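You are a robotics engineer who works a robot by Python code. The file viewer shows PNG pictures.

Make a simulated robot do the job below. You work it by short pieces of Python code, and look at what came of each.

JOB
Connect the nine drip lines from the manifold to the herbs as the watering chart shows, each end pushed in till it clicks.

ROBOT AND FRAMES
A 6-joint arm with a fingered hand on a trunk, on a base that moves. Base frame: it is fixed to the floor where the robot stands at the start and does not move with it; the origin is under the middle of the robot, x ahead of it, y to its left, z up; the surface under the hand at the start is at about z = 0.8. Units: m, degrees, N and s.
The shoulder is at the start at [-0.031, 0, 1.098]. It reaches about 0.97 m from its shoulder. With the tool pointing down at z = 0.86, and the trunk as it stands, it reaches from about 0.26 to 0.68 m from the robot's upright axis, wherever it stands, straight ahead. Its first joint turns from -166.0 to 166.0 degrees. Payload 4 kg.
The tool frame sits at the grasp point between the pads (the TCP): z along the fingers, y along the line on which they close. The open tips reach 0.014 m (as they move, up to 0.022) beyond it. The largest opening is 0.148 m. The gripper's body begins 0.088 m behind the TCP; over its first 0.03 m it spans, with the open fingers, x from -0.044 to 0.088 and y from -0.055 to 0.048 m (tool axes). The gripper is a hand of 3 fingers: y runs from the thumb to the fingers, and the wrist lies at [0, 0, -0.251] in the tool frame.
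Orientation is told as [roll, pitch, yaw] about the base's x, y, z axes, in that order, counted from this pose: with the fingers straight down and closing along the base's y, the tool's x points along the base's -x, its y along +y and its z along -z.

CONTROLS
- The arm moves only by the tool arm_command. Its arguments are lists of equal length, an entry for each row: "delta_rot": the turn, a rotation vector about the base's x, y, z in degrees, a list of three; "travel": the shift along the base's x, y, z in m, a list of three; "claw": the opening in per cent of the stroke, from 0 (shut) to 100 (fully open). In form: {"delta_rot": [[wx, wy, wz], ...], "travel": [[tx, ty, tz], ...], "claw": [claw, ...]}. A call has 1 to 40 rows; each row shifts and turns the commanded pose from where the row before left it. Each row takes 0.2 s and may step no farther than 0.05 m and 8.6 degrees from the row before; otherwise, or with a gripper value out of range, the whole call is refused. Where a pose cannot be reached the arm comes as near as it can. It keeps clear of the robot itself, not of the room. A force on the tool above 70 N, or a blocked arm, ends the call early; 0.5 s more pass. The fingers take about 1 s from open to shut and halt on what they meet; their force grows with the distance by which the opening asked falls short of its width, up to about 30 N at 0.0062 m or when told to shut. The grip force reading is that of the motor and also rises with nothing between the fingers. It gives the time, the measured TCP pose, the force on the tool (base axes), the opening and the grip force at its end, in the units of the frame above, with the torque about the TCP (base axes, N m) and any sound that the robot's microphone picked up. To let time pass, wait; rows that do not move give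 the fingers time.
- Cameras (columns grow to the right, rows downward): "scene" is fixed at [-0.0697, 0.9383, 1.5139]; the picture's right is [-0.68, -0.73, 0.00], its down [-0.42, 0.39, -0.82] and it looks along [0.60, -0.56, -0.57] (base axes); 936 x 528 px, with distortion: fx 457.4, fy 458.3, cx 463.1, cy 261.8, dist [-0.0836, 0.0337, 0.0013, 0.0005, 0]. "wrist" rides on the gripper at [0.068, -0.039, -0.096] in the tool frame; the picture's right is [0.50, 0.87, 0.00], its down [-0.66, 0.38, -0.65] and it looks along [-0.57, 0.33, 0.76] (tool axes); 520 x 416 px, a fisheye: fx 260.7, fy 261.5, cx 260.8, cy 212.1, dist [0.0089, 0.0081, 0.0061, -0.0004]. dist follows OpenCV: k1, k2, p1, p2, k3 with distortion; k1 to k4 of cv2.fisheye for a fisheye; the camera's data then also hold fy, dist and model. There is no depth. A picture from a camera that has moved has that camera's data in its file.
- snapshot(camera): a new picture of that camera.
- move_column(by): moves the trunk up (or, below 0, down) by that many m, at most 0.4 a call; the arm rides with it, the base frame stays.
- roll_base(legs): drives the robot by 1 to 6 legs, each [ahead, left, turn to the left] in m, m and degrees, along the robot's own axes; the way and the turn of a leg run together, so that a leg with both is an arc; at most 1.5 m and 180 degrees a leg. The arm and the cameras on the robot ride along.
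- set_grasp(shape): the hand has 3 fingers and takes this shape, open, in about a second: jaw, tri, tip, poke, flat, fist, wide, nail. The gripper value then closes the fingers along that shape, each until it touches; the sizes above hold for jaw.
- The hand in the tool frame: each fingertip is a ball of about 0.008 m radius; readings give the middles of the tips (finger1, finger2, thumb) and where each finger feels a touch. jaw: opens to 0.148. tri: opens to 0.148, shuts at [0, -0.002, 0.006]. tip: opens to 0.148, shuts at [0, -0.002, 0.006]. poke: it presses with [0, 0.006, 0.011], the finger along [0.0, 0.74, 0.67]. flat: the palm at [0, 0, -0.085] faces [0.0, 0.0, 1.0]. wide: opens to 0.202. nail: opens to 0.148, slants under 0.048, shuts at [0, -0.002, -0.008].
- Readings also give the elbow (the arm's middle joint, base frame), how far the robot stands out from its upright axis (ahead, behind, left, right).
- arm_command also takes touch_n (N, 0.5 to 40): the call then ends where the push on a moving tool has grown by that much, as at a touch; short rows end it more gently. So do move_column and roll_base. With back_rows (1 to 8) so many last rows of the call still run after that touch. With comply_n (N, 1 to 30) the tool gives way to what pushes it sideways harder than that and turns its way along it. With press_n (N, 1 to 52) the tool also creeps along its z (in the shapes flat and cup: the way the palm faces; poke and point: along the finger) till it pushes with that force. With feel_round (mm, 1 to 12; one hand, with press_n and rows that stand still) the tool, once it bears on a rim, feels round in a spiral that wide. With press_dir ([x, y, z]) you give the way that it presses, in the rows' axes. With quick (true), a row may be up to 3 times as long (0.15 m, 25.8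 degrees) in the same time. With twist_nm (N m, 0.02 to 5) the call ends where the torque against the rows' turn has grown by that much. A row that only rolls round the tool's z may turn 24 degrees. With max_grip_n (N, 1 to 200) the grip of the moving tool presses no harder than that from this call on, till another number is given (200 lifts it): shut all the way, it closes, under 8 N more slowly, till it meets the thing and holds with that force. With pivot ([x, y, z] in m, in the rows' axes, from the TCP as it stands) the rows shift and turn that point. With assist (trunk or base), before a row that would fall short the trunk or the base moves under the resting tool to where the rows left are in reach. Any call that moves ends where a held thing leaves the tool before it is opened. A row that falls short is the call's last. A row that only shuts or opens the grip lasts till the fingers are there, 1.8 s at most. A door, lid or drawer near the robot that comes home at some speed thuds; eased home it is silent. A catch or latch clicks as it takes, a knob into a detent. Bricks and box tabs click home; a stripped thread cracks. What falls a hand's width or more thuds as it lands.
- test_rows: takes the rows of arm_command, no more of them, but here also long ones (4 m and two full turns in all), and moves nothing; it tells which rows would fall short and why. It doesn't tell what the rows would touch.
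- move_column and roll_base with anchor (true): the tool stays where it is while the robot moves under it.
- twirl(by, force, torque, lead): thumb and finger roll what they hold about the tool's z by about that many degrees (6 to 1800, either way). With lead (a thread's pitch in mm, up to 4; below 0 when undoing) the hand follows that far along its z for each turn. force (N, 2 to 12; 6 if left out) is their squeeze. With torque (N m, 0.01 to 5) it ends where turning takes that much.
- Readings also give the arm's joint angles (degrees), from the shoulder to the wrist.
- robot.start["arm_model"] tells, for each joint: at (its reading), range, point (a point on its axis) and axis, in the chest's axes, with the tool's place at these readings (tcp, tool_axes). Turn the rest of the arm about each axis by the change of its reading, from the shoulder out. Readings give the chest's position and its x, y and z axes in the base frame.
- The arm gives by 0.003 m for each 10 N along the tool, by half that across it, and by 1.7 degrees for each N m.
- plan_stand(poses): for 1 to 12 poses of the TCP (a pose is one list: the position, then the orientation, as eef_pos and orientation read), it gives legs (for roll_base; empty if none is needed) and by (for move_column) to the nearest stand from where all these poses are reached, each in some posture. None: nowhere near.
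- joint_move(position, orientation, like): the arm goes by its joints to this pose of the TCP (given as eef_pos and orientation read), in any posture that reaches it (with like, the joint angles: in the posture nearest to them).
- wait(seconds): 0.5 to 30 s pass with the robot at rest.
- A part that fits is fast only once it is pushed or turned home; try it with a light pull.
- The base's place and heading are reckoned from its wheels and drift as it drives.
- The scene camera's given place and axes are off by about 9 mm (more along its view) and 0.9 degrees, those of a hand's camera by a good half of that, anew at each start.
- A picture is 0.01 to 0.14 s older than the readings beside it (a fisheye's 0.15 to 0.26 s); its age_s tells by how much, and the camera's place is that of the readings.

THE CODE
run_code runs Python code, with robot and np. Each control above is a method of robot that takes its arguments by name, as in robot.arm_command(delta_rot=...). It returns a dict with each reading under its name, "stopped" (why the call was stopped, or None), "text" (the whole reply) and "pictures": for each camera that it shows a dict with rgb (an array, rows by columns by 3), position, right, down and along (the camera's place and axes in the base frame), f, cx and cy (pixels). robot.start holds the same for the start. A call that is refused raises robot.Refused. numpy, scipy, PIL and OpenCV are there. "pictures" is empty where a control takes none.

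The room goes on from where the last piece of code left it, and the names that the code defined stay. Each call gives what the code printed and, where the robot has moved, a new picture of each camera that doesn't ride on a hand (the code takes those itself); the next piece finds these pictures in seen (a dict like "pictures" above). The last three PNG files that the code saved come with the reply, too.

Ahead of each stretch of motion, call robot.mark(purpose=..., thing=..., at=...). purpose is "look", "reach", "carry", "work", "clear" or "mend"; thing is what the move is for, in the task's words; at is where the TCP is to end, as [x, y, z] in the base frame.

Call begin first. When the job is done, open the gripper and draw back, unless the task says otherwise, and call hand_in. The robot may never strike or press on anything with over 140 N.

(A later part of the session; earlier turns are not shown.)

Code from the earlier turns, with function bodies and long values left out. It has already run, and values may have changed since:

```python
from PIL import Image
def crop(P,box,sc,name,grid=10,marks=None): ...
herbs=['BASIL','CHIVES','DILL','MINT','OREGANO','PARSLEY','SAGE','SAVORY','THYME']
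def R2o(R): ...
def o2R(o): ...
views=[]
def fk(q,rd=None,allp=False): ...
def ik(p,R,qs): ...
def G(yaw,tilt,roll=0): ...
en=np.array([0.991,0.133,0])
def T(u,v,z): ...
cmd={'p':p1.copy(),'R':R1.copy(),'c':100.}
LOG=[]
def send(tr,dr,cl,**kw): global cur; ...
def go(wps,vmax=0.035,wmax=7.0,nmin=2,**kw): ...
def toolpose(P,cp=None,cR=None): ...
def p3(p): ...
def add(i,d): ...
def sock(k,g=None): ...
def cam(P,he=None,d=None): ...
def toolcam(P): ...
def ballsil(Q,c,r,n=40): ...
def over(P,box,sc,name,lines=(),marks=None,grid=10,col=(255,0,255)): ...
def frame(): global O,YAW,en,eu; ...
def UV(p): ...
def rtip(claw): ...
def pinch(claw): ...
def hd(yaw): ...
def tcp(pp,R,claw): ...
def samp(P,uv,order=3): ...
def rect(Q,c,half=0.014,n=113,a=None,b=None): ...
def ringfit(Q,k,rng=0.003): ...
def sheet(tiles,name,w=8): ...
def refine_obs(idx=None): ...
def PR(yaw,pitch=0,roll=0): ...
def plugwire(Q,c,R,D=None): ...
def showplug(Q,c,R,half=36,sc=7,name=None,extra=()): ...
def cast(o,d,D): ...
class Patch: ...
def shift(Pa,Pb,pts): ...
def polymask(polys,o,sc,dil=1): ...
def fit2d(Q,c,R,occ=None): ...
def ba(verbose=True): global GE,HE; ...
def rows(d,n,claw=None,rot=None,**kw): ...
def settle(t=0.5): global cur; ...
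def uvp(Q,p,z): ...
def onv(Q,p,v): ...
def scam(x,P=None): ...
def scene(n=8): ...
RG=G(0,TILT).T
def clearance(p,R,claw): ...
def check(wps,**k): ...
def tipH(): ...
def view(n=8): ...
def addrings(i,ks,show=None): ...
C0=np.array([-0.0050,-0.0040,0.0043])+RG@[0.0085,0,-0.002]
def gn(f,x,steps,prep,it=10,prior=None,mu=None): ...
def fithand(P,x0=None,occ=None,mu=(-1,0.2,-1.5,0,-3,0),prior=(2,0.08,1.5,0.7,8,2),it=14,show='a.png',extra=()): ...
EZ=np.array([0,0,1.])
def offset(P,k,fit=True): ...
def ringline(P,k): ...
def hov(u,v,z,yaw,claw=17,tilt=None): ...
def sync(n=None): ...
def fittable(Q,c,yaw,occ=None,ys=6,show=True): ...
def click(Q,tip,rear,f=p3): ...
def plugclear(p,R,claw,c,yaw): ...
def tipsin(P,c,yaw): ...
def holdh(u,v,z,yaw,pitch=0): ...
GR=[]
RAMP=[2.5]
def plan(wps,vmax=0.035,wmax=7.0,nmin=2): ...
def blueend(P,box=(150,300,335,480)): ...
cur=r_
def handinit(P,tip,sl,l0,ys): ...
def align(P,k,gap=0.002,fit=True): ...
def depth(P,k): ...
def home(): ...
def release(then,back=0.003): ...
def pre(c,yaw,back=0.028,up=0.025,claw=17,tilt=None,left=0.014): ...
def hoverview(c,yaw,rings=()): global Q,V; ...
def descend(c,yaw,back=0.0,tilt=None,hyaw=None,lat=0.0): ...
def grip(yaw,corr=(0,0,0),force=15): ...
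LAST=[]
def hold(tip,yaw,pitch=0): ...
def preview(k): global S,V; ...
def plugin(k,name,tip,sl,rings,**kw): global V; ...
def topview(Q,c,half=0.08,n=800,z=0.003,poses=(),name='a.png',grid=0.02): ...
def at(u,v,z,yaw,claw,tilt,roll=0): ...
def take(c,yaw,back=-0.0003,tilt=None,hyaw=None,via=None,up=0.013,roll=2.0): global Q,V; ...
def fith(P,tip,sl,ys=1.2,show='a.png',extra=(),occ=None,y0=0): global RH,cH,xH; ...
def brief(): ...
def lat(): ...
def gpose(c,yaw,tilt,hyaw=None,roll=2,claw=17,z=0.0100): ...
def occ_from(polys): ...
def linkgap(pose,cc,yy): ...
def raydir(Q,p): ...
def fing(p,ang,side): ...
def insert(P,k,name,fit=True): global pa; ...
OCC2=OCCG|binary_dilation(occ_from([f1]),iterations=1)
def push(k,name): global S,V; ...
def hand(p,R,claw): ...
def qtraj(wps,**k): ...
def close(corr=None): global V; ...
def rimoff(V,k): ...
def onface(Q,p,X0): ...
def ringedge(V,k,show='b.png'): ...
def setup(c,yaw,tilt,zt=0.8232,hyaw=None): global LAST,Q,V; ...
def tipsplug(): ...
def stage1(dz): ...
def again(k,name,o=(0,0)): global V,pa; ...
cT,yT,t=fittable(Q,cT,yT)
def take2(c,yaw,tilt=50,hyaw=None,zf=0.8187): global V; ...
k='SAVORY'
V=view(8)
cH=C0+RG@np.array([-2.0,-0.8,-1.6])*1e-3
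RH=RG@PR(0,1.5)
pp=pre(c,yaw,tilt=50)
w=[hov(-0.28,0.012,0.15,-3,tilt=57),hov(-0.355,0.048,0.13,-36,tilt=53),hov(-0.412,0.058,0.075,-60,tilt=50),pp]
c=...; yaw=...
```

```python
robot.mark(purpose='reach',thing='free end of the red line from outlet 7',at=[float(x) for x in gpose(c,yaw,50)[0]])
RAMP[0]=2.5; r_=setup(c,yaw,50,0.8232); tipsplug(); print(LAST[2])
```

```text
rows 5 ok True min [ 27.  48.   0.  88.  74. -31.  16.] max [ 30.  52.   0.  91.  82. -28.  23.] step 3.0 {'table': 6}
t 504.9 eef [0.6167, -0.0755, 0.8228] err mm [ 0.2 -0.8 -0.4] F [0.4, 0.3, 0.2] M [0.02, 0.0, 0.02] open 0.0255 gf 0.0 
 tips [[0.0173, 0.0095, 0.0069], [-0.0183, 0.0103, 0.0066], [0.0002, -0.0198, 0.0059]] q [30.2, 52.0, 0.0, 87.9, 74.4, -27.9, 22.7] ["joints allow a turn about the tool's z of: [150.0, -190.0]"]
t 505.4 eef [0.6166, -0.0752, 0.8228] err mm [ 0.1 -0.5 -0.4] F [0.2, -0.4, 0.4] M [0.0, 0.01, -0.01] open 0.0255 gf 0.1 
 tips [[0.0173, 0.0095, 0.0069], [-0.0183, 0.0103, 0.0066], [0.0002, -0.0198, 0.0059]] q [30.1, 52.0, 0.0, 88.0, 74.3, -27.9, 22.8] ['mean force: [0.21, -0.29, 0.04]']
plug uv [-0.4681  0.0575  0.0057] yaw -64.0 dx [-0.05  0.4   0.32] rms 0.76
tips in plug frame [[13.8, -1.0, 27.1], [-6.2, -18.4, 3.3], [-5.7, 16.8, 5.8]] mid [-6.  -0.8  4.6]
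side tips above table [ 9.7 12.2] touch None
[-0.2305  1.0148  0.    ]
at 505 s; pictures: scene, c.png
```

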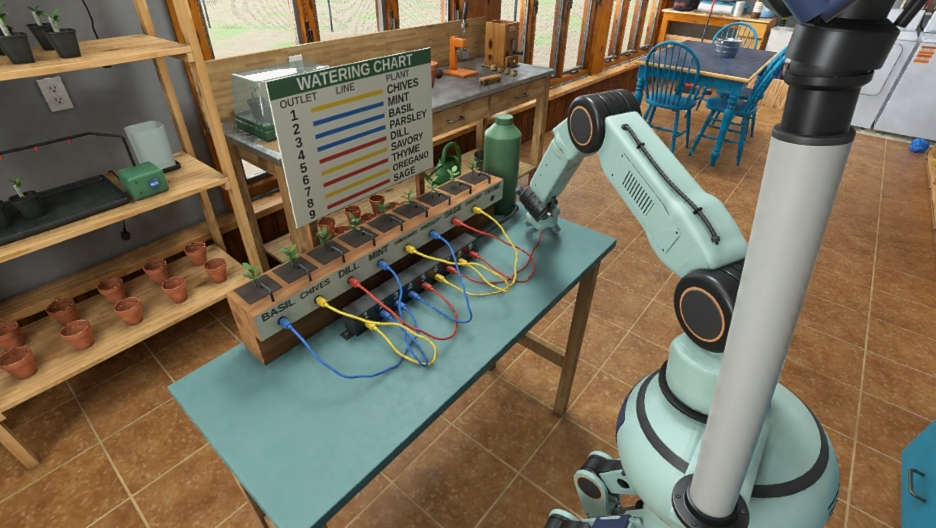

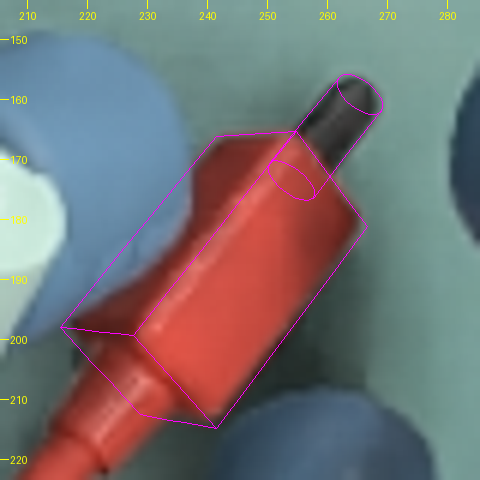

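```python
d=PR(LAST[1])@np.array(LAST[2])*1e-3; dz=cmd['p'][2]-0.8187
send([d*0.8-EZ*dz*0.3,d*0.2-EZ*dz*0.35,-EZ*dz*0.35,EZ*0,EZ*0],np.zeros((5,3)),[14.7,12.5,10.3,0,0],max_grip_n=15); brief()
GR.clear(); GR.append((cur['fingertips'],cur.get('touch')))
print('tips in grip frame',((np.array(cur['fingertips'])-C0)@RG*1e3).round(1).tolist())
V=view(6); crop(V,(200,130,300,230),8,'b.png',10)
```

```text
t 506.9 eef [0.6171, -0.074, 0.8185] err mm [-0.2  0.  -0.2] F [0.3, 0.1, 0.9] M [0.01, -0.01, 0.01] open 0.0125 gf 6.4 
 tips [[0.0052, 0.004, 0.0056], [-0.0135, 0.0078, 0.0056], [0.0001, -0.016, 0.0057]] q [30.0, 52.4, 0.0, 87.7, 74.0, -28.0, 23.3] ['mean force: [-0.13, 0.24, 0.3]', 'touch: [-, -, [-0.0052, -0.0179, 0.0149]]', "joints allow a turn about the tool's z of: [150.0, -190.0]"]
tips in grip frame [[-0.6, -1.8, 12.2], [-8.2, -14.5, 0.1], [-8.2, 12.9, -0.1]]
at 507 s; pictures: scene, b.png
```

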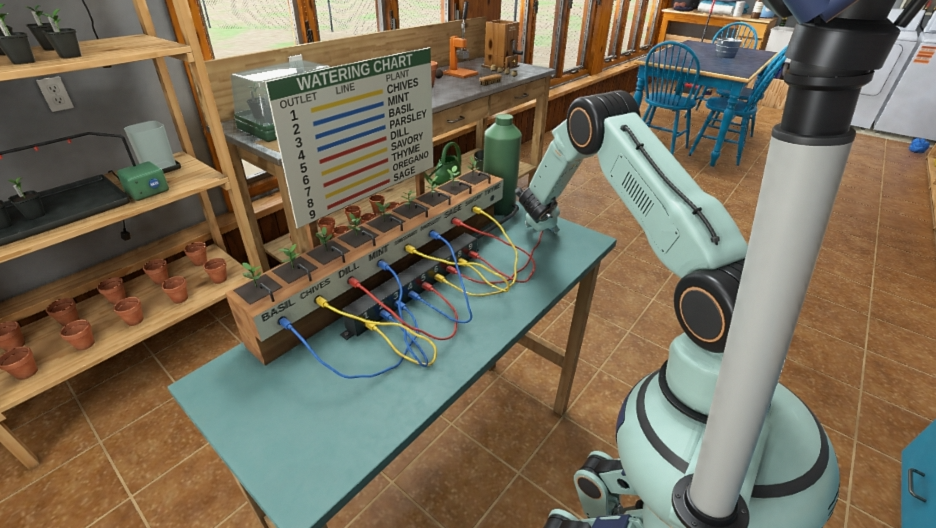

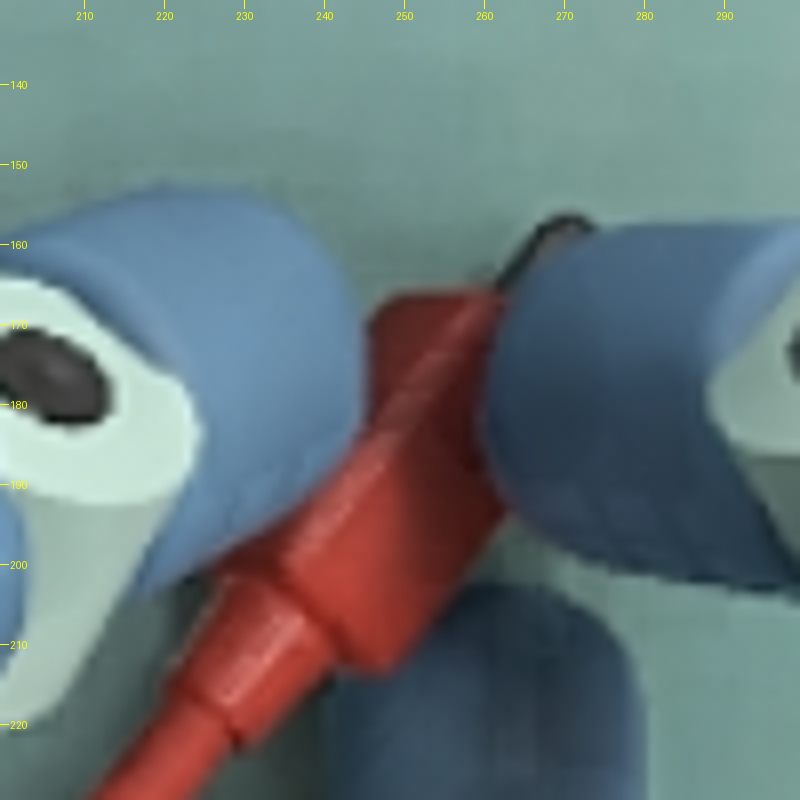

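```python
robot.mark(purpose='mend',thing='grip on the free end of the red line from outlet 7',at=[float(x) for x in cmd['p']])
send([EZ*0.0015,EZ*0.0010,EZ*0,-EZ*0.0006,-EZ*0.0012,-EZ*0.0006,EZ*0],np.zeros((7,3)),[14.5,14.5,12.3,10.2,10.2,0,0],max_grip_n=15); brief()
GR.clear(); GR.append((cur['fingertips'],cur.get('touch')))
print('tips in grip frame',((np.array(cur['fingertips'])-C0)@RG*1e3).round(1).tolist())
V=view(6); crop(V,(200,130,300,230),8,'b.png',10)
```

```text
t 509.0 eef [0.616, -0.0747, 0.8176] err mm [-1.3 -0.7 -1.2] F [-0.3, 0.2, 2.6] M [-0.03, -0.02, 0.0] open 0.0137 gf 10.9 
 tips [[0.0025, 0.0, -0.0004], [-0.0103, 0.0082, 0.0039], [-0.0003, -0.0121, 0.004]] q [30.0, 52.5, 0.0, 87.9, 73.7, -28.2, 23.7] ['touch: [[-0.0017, 0.0028, 0.0082], [-0.0074, 0.0034, 0.004], [-0.0022, -0.0065, 0.0054]]', "joints allow a turn about the tool's z of: [150.0, -190.0]"]
tips in grip frame [[-8.0, 0.3, 11.7], [-8.0, -13.2, 3.5], [-8.7, 9.4, 2.2]]
at 509 s; pictures: scene, b.png
```

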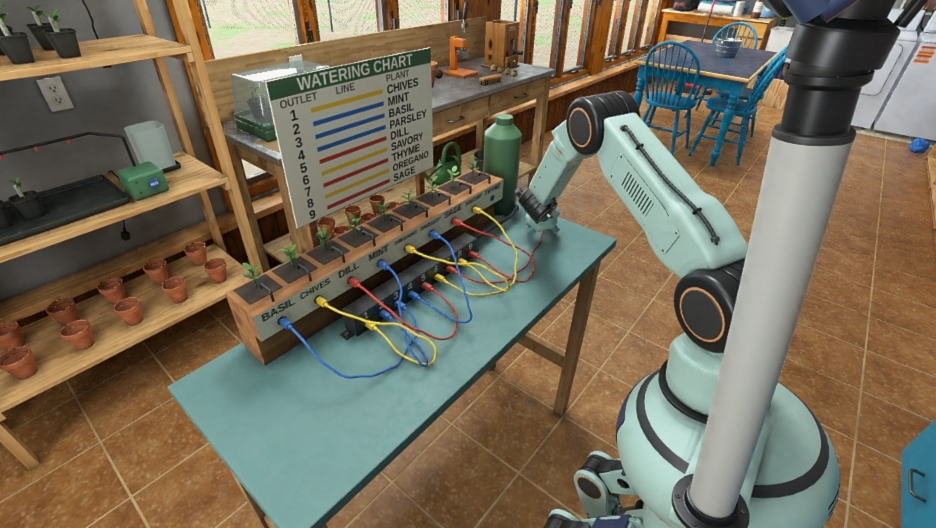

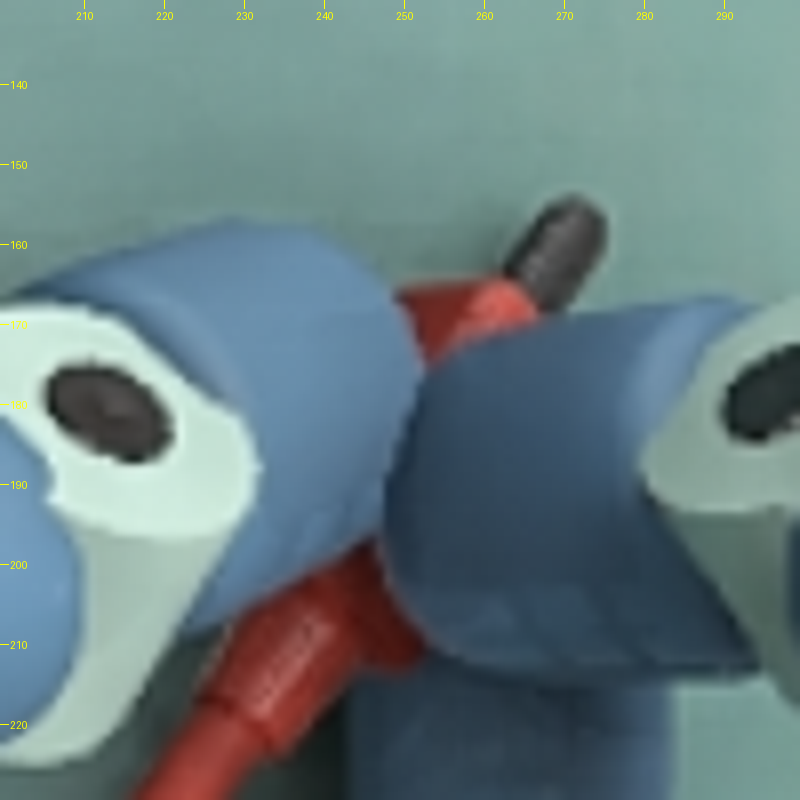

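```python
k='THYME'
fith(V,(271.3,157.3),(229.3,220.3),ys=3,occ=OCC2); tp_=((np.array(cur['fingertips'])-cH)@RH*1e3); print(tp_.round(1).tolist())
if tp_[1:,2].mean()<4.3:
    sync(); cH=C0+RG@np.array([-1.5,-0.8,-1.3])*1e-3; RH=RG@PR(0,2)
    w=[holdh(-0.458,0.058,0.04,-59,-4),holdh(-0.41,0.05,0.11,-36,2),holdh(-0.358,0.02,0.138,-8,2),holdh(-0.341,-0.004,0.12,5.5,-1),hold(sock(k)-0.013*en,YAW)]
    RAMP[0]=4; ok=check(w,vmax=0.03); print(qtraj(w,vmax=0.03))
    if ok:
        robot.mark(purpose='carry',thing='red line from outlet 7 to the thyme socket',at=[float(x) for x in w[-1][0]])
        go(w,vmax=0.03); RAMP[0]=2.5; GR.append((cur['fingertips'],cur.get('touch'))); preview(k); GR.append((cur['fingertips'],cur.get('touch')))
```

```text
lat -1.99 init [-1.4 -2.  -1.2  3.3  5.5  0. ] inhand [-1.26 -1.99 -1.27  2.19  5.08 -2.82] rms 0.52 tip [21.43 -0.84  0.75] px [[271.9 157.7]]
[[-5.5, 1.6, 13.6], [-6.8, -11.5, 4.8], [-6.7, 11.1, 4.6]]
at 509 s; pictures: a.png
```

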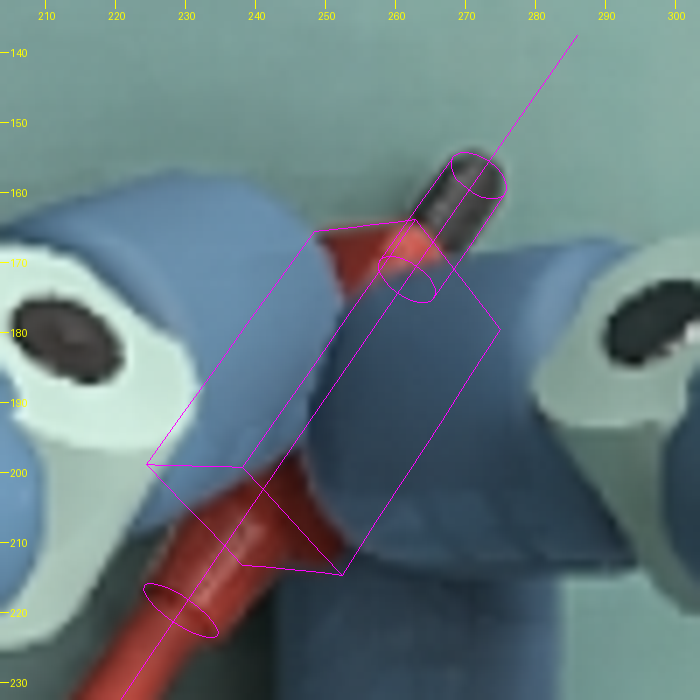

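```python
sync(); cH=C0+RG@np.array([-1.3,-1.0,-1.5])*1e-3; RH=RG@PR(0,2)
w=[holdh(-0.458,0.058,0.04,-59,-4),holdh(-0.41,0.05,0.11,-36,2),holdh(-0.358,0.02,0.138,-8,2),holdh(-0.341,-0.004,0.12,5.5,-1),hold(sock(k)-0.013*en,YAW)]
RAMP[0]=4; ok=check(w,vmax=0.03,wmax=6); print(qtraj(w,vmax=0.03,wmax=6)[::2])
if ok:
    robot.mark(purpose='carry',thing='red line from outlet 7 to the thyme socket',at=[float(x) for x in w[-1][0]])
    go(w,vmax=0.03,wmax=6); RAMP[0]=2.5; GR.append((cur['fingertips'],cur.get('touch'))); preview(k); GR.append((cur['fingertips'],cur.get('touch')))
```

```text
rows 14 ok True min [ 30.  33.   0.  88. -66. -39.  24.] max [ 41.  52.   0. 113.  73. -28. 102.] step 15.0 {'planter': 27, 'table': 3}
[[ 30.  52.   0.  88.  73. -28.  24.]
 [ 30.  49.   0.  93.  64. -30.  29.]
 [ 31.  42.   0. 103.  39. -31.  44.]
 [ 33.  36.   0. 111.  12. -35.  59.]
 [ 36.  34.   0. 113. -14. -35.  73.]
 [ 39.  34.   0. 110. -39. -37.  86.]
 [ 41.  38.   0. 102. -61. -39.  98.]
 [ 40.  41.   0.  98. -66. -38. 102.]]
t 512.3 eef [0.6717, 0.0561, 0.9209] err mm [ 1.2 -0.7  1.4] F [-1.1, -0.7, -0.1] M [-0.02, -0.01, -0.04] open 0.0137 gf 14.6 
 tips [[0.0013, 0.0006, 0.0002], [-0.0107, 0.0058, 0.0041], [-0.0004, -0.0131, 0.0035]] q [39.6, 40.8, 0.0, 97.6, -65.5, -38.0, 101.7] ['touch: [[-0.002, -0.0017, 0.0075], [-0.0094, 0.002, 0.0041], [-0.0023, -0.0077, 0.0035]]', "joints allow a turn about the tool's z of: [70.0, -270.0]"]
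t 512.8 eef [0.6715, 0.0561, 0.921] err mm [ 1.  -0.7  1.5] F [0.4, 0.6, -1.3] M [0.04, -0.01, 0.02] open 0.014 gf 15.0 
 tips [[0.0013, 0.0007, 0.0018], [-0.0107, 0.0058, 0.0041], [-0.0004, -0.0131, 0.0035]] q [39.6, 40.8, 0.0, 97.7, -65.4, -38.0, 101.7] ['mean force: [0.31, -0.45, -0.61]', 'touch: [-, [-0.0077, 0.0024, 0.004], [-0.002, -0.0072, 0.0038]]']
at 513 s; pictures: scene, b.png, a.png
```

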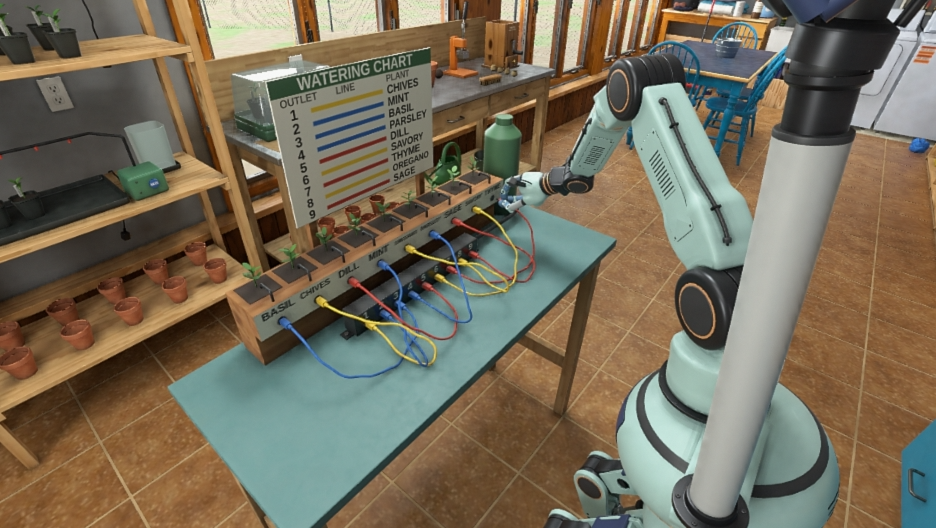

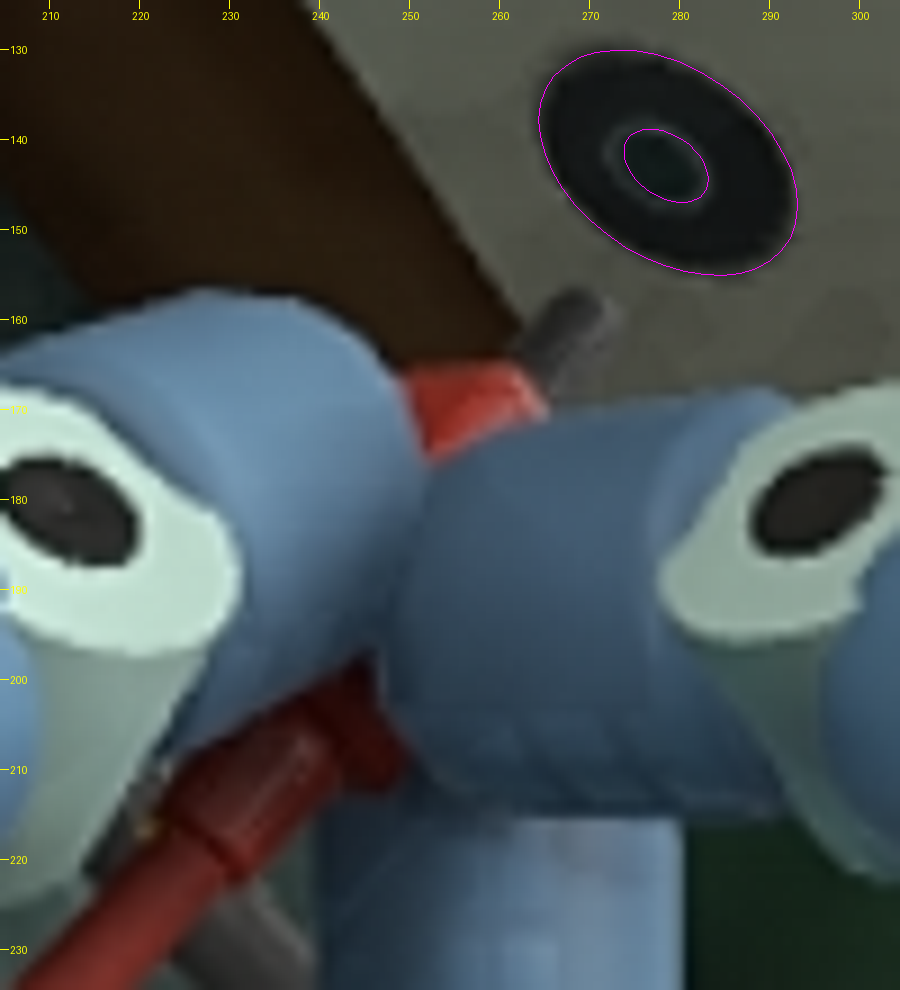

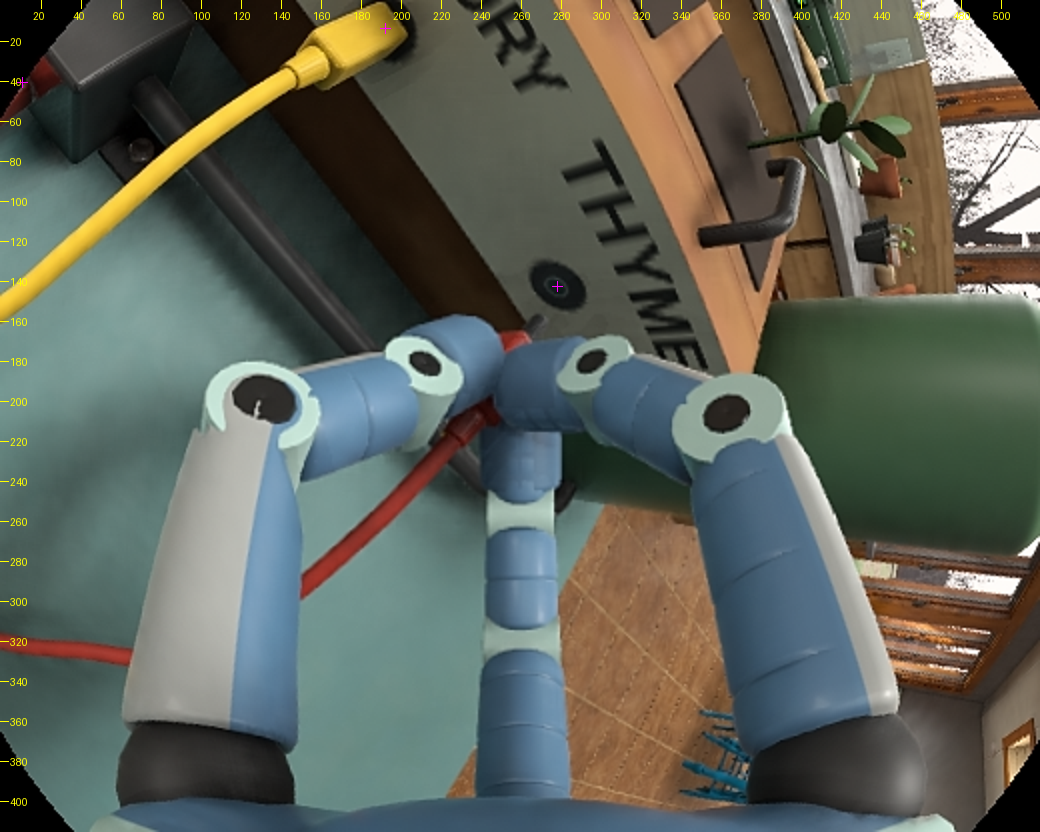

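```python
addrings(len(views)-1,['THYME']); ba(False); fith(V,(269.3,160),(226.7,218),ys=2.5,occ=OCC2,extra=ringline(V,k)); print(offset(V,k)); print(((np.array(cur['fingertips'])-cH)@RH*1e3).round(1).tolist())
```

```text
THYME [ 0.09 -0.17]; 
lat -1.09 init [-1.5 -1.1 -2.4 -1.3  2.4  0. ] inhand [-1.66 -1.09 -2.18 -1.15  2.87 -0.05] rms 0.32 tip [21.11 -1.69 -1.04] px [[269.9 159.6]]
socket THYME - tip (in,left,up) mm [13.65  1.17 -1.08] ring res [-0.  0. -0.] plug yaw -1.2 pitch 1.2
[ 0.0136  0.0012 -0.0011]
[[-4.2, 0.2, 12.4], [-6.6, -10.2, 4.6], [-7.8, 11.2, 4.5]]
at 513 s; pictures: a.png
```

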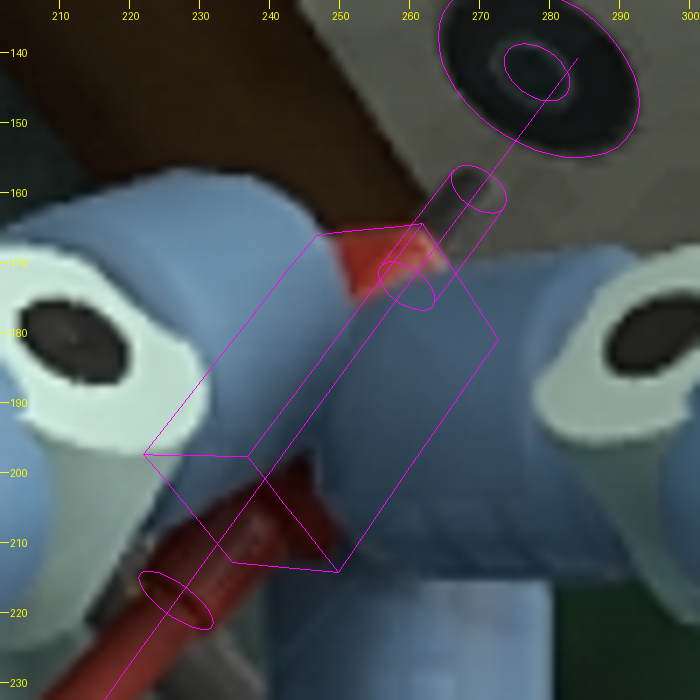

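```python
push(k,'red line from outlet 7 into the thyme socket')
```

```text
shift [10.3  1.7 -0.5] turn [-0.1  1.2  1.2]
left over (left,up) 0.4 -0.3 gap 3.5
t 515.8 eef [0.6884, 0.0593, 0.92] err mm [-0.7 -0.1  0.9] F [-3.5, -0.7, 0.8] M [0.01, 0.02, -0.03] open 0.0141 gf 15.3 
 tips [[0.0012, 0.0008, -0.0002], [-0.0107, 0.0058, 0.0041], [-0.0004, -0.0131, 0.0035]] q [38.5, 42.1, 0.0, 93.4, -70.7, -35.7, 107.1] ['touch: [[-0.0021, -0.0005, 0.0083], [-0.0093, 0.002, 0.0043], [-0.0026, -0.0082, 0.0038]]', "joints allow a turn about the tool's z of: [60.0, -280.0]"]
depth about 4.6
t 517.9 eef [0.6961, 0.0599, 0.9199] err mm [-3.7 -0.7  0.8] F [-7.5, -1.8, 1.1] M [0.0, 0.07, -0.02] open 0.015 gf 14.9 
 tips [[0.0007, 0.0018, -0.0012], [-0.0107, 0.0058, 0.0041], [-0.0004, -0.0131, 0.0035]] q [37.9, 42.8, 0.0, 91.6, -71.8, -34.8, 109.0] ['touch: [[-0.0038, 0.0004, 0.0061], [-0.0093, 0.0023, 0.0038], [-0.0033, -0.0095, 0.0035]]', "joints allow a turn about the tool's z of: [60.0, -280.0]", 'heard: snap']
depth about 12.3
SNAP
at 518 s; pictures: scene, b.png, c.png
```

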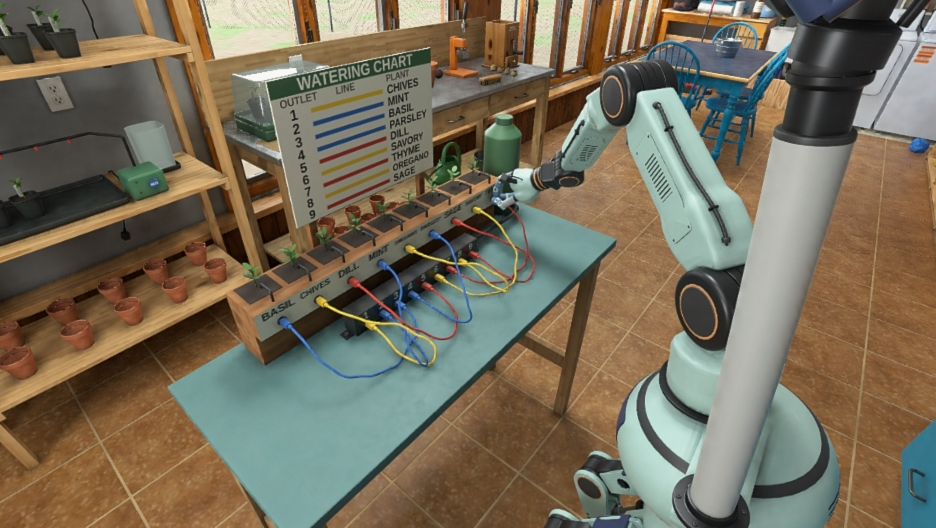

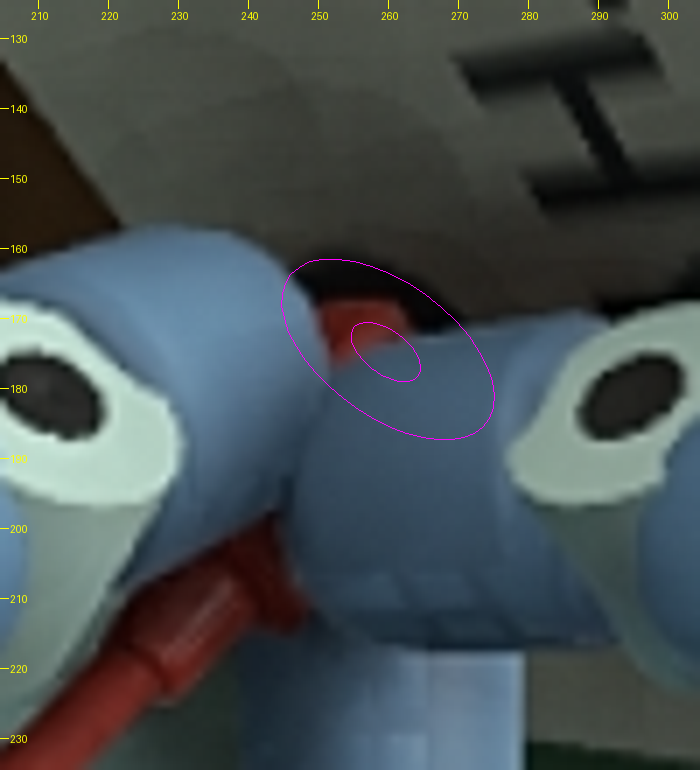

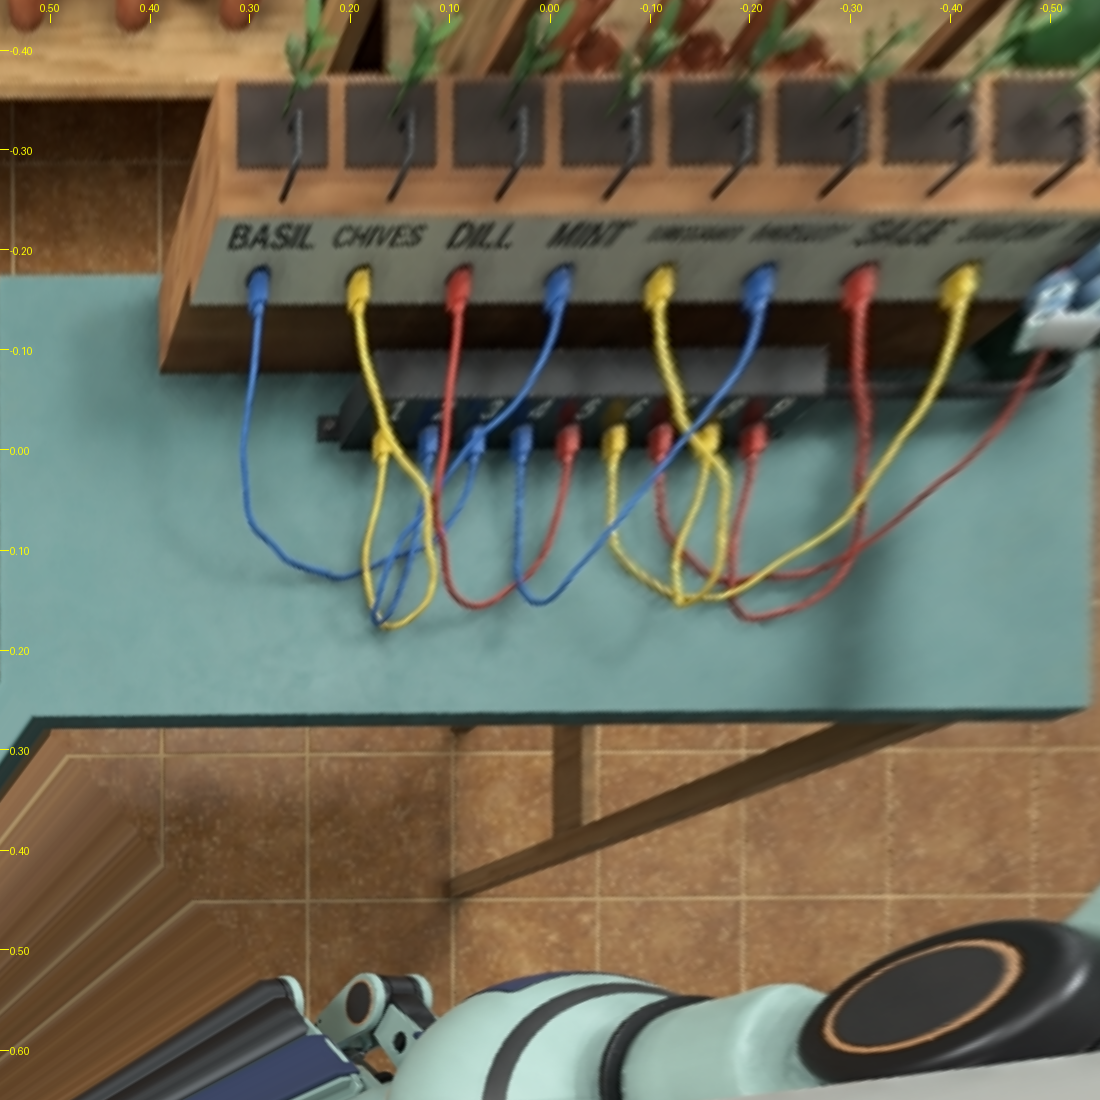

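```python
w=[hov(-0.335,0.02,0.155,10,tilt=58),hov(-0.305,0.09,0.21,25,claw=45,tilt=56),hov(-0.27,0.15,0.26,40,claw=100,tilt=55)]
RAMP[0]=3; print(qtraj(w))
robot.mark(purpose='clear',thing='red line from outlet 7 at the thyme socket',at=[float(x) for x in w[-1][0]])
if release(w):
    settle(); V=view(12); over(V,(0,0,520,416),2,'a.png',[],grid=40)
    S=scene(); crop(S,(240,170,580,400),4,'b.png',50); topview(S,T(-0.05,0.03,0),0.5,1200,0.03,[],name='c.png',grid=0.1)
```

```text
[[  38.   43.    0.   91.  -73.  -35.  110.]
 [  39.   42.    0.   93.  -72.  -36.  109.]
 [  40.   39.    0.   97.  -72.  -39.  107.]
 [  43.   35.    0.  102.  -72.  -43.  105.]
 [  46.   31.    0.  104.  -83.  -48.  109.]
 [  49.   27.    0.  105.  -91.  -53.  112.]
 [  51.   24.    0.  106.  -99.  -58.  114.]
 [  52.   21.    0.  106. -105.  -64.  116.]
 [  53.   19.    0.  105. -108.  -68.  117.]
 [  53.   18.    0.  105. -110.  -70.  117.]]
rows 8 ok True min [  40.   18.    0.   97. -110.  -70.   99.] max [ 53.  42.   0. 106. -62. -42. 117.] step 10.0 {'planter': 10, 'plants': 20}
t 520.8 eef [0.5192, 0.1195, 1.0961] err mm [ 0.4 -0.8 -0.8] F [0.0, 0.4, 0.3] M [0.02, -0.03, 0.01] open 0.1362 gf 0.0 
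 tips [[0.0701, 0.0396, 0.0068], [-0.0705, 0.04, 0.0058], [-0.0003, -0.0794, 0.007]] q [53.4, 17.7, 0.0, 105.6, -109.9, -69.4, 116.4] ["joints allow a turn about the tool's z of: [50.0, -290.0]"]
t 521.3 eef [0.5194, 0.1193, 1.0961] err mm [ 0.6 -1.  -0.8] F [-0.6, -0.3, 0.5] M [-0.02, -0.01, 0.01] open 0.148 gf 0.1 
 tips [[0.0712, 0.0412, 0.0066], [-0.0712, 0.0412, 0.0056], [0.0002, -0.0816, 0.0056]] q [53.4, 17.8, 0.0, 105.5, -109.9, -69.5, 116.5] ['mean force: [0.0, -0.2, 0.04]']
at 521 s; pictures: scene, a.png, b.png, c.png
```

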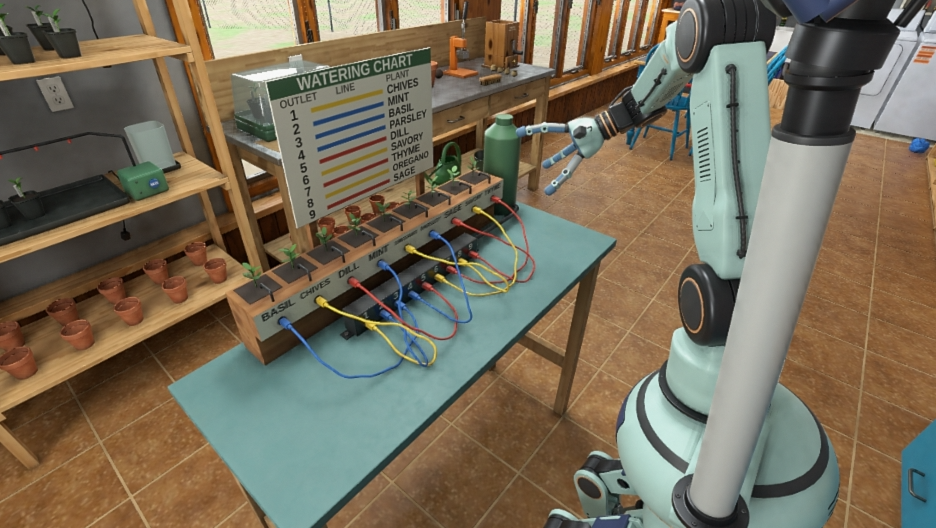

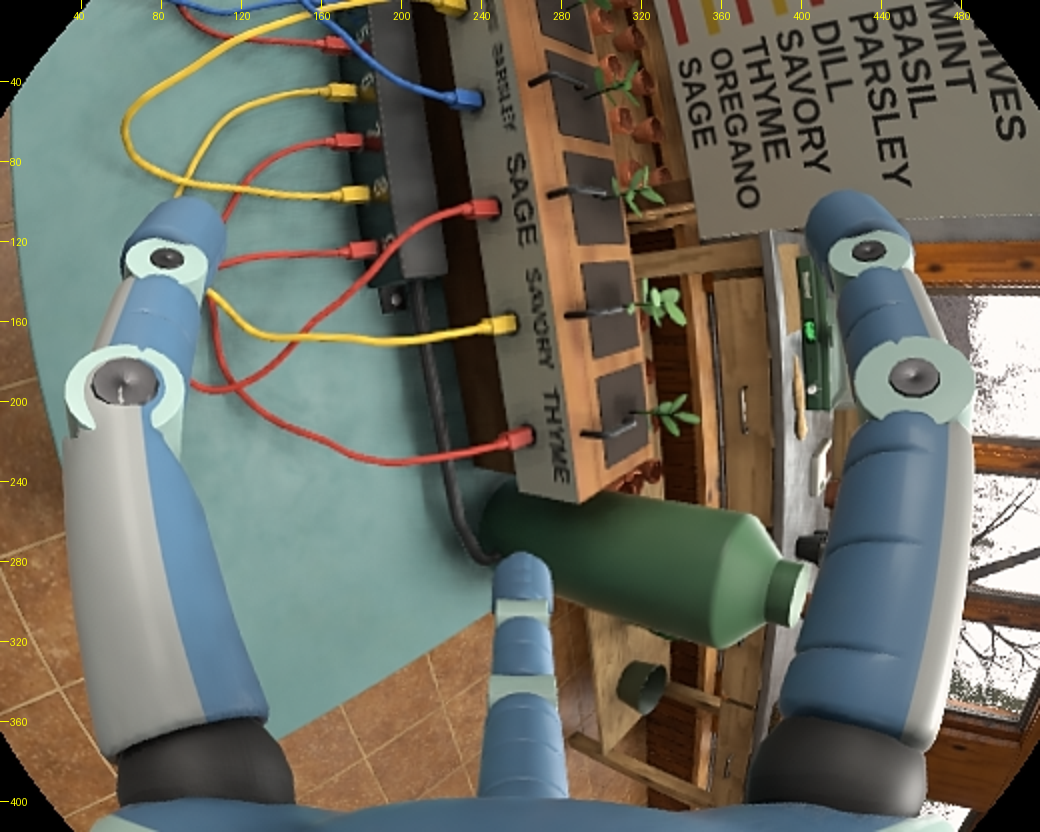

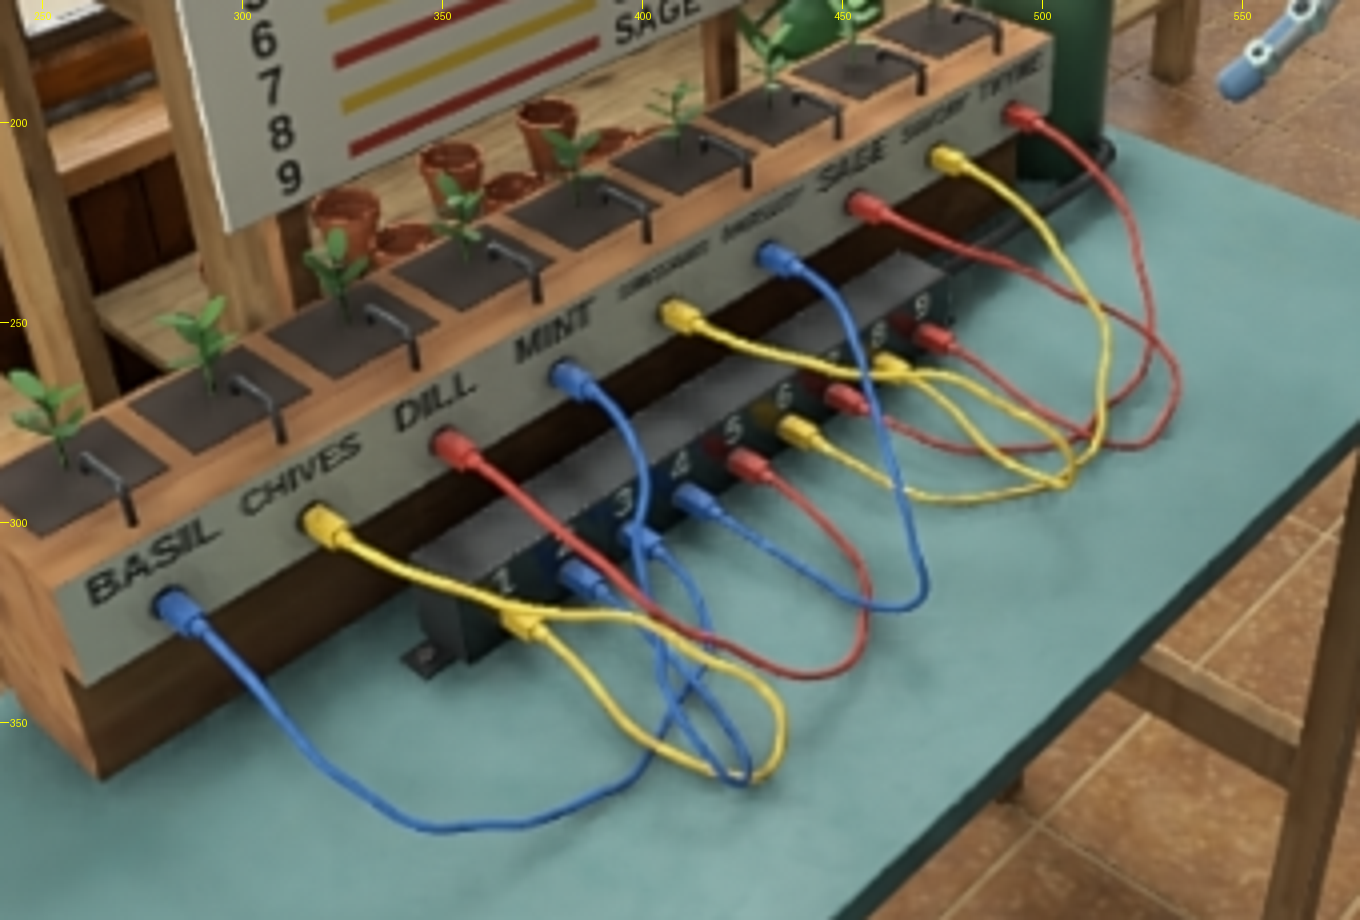

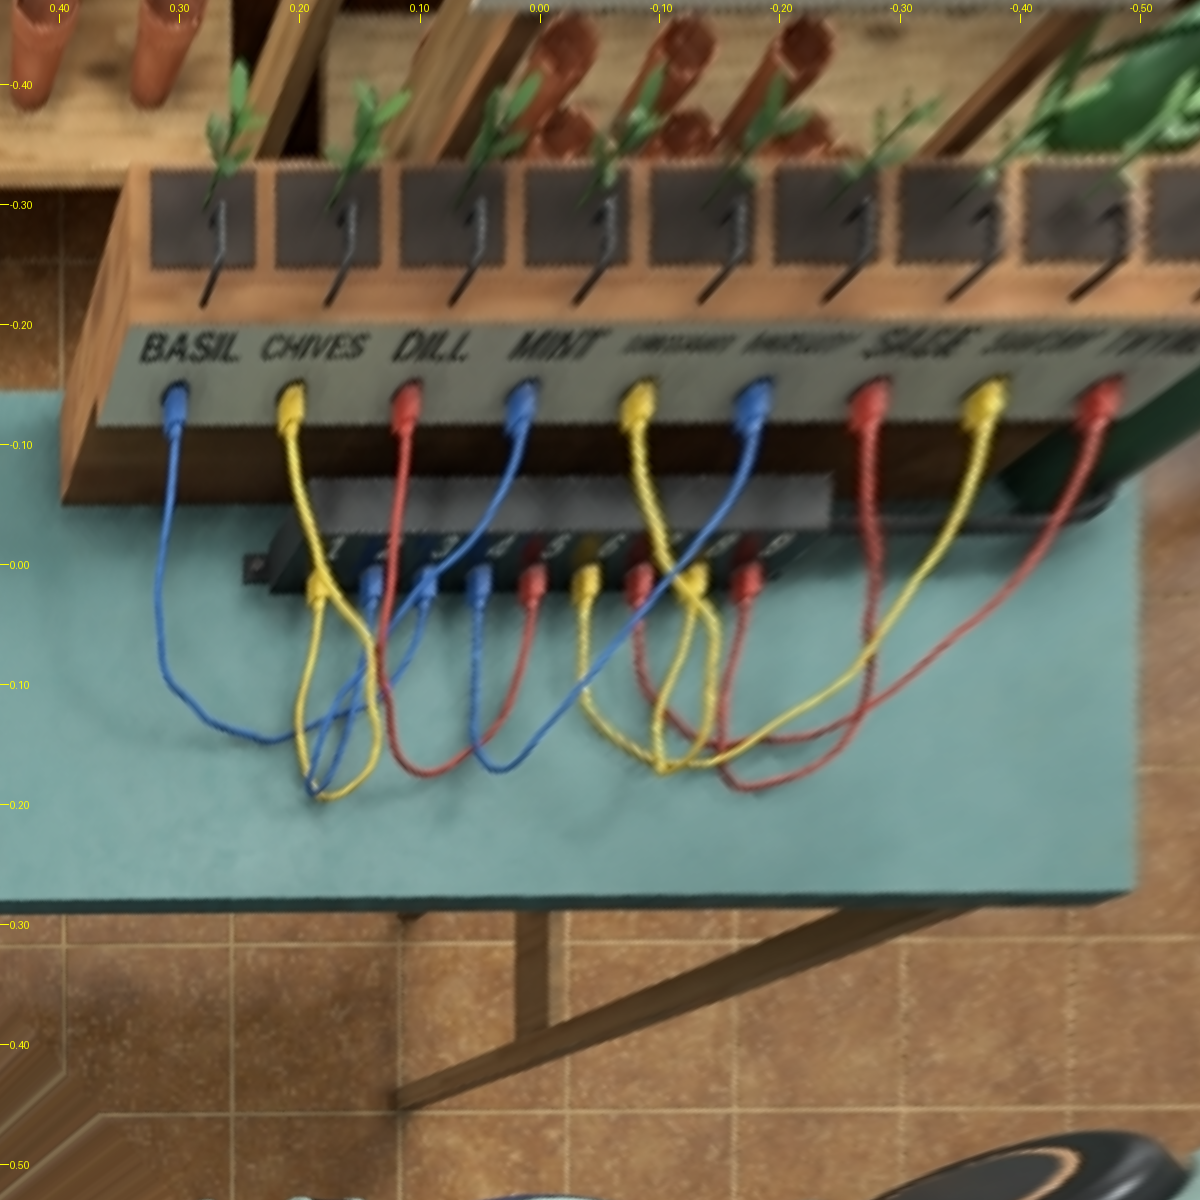

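```python
print('snaps',sum(t.count('snap') for t in LOG),'other sounds',sorted({l for t in LOG for l in t.split('\n') if l.startswith('heard')}))
Q=cam(V); L=[]; LS=[]
for j in list(range(1,10))+herbs:
    cc=sock(j)-en*0.0120; L+=plugwire(Q,cc,PR(YAW)); LS+=plugwire(S,cc,PR(YAW))
over(V,(140,0,290,240),5,'a.png',L,grid=40); over(S,(260,185,520,345),5,'b.png',LS,grid=50)
Image.fromarray(np.vstack([robot.start['pictures']['scene']['rgb'],seen['scene']['rgb']]).astype(np.uint8)).save('c.png')
```

```text
snaps 18 other sounds ['heard: snap']
at 521 s; pictures: a.png, b.png, c.png
```

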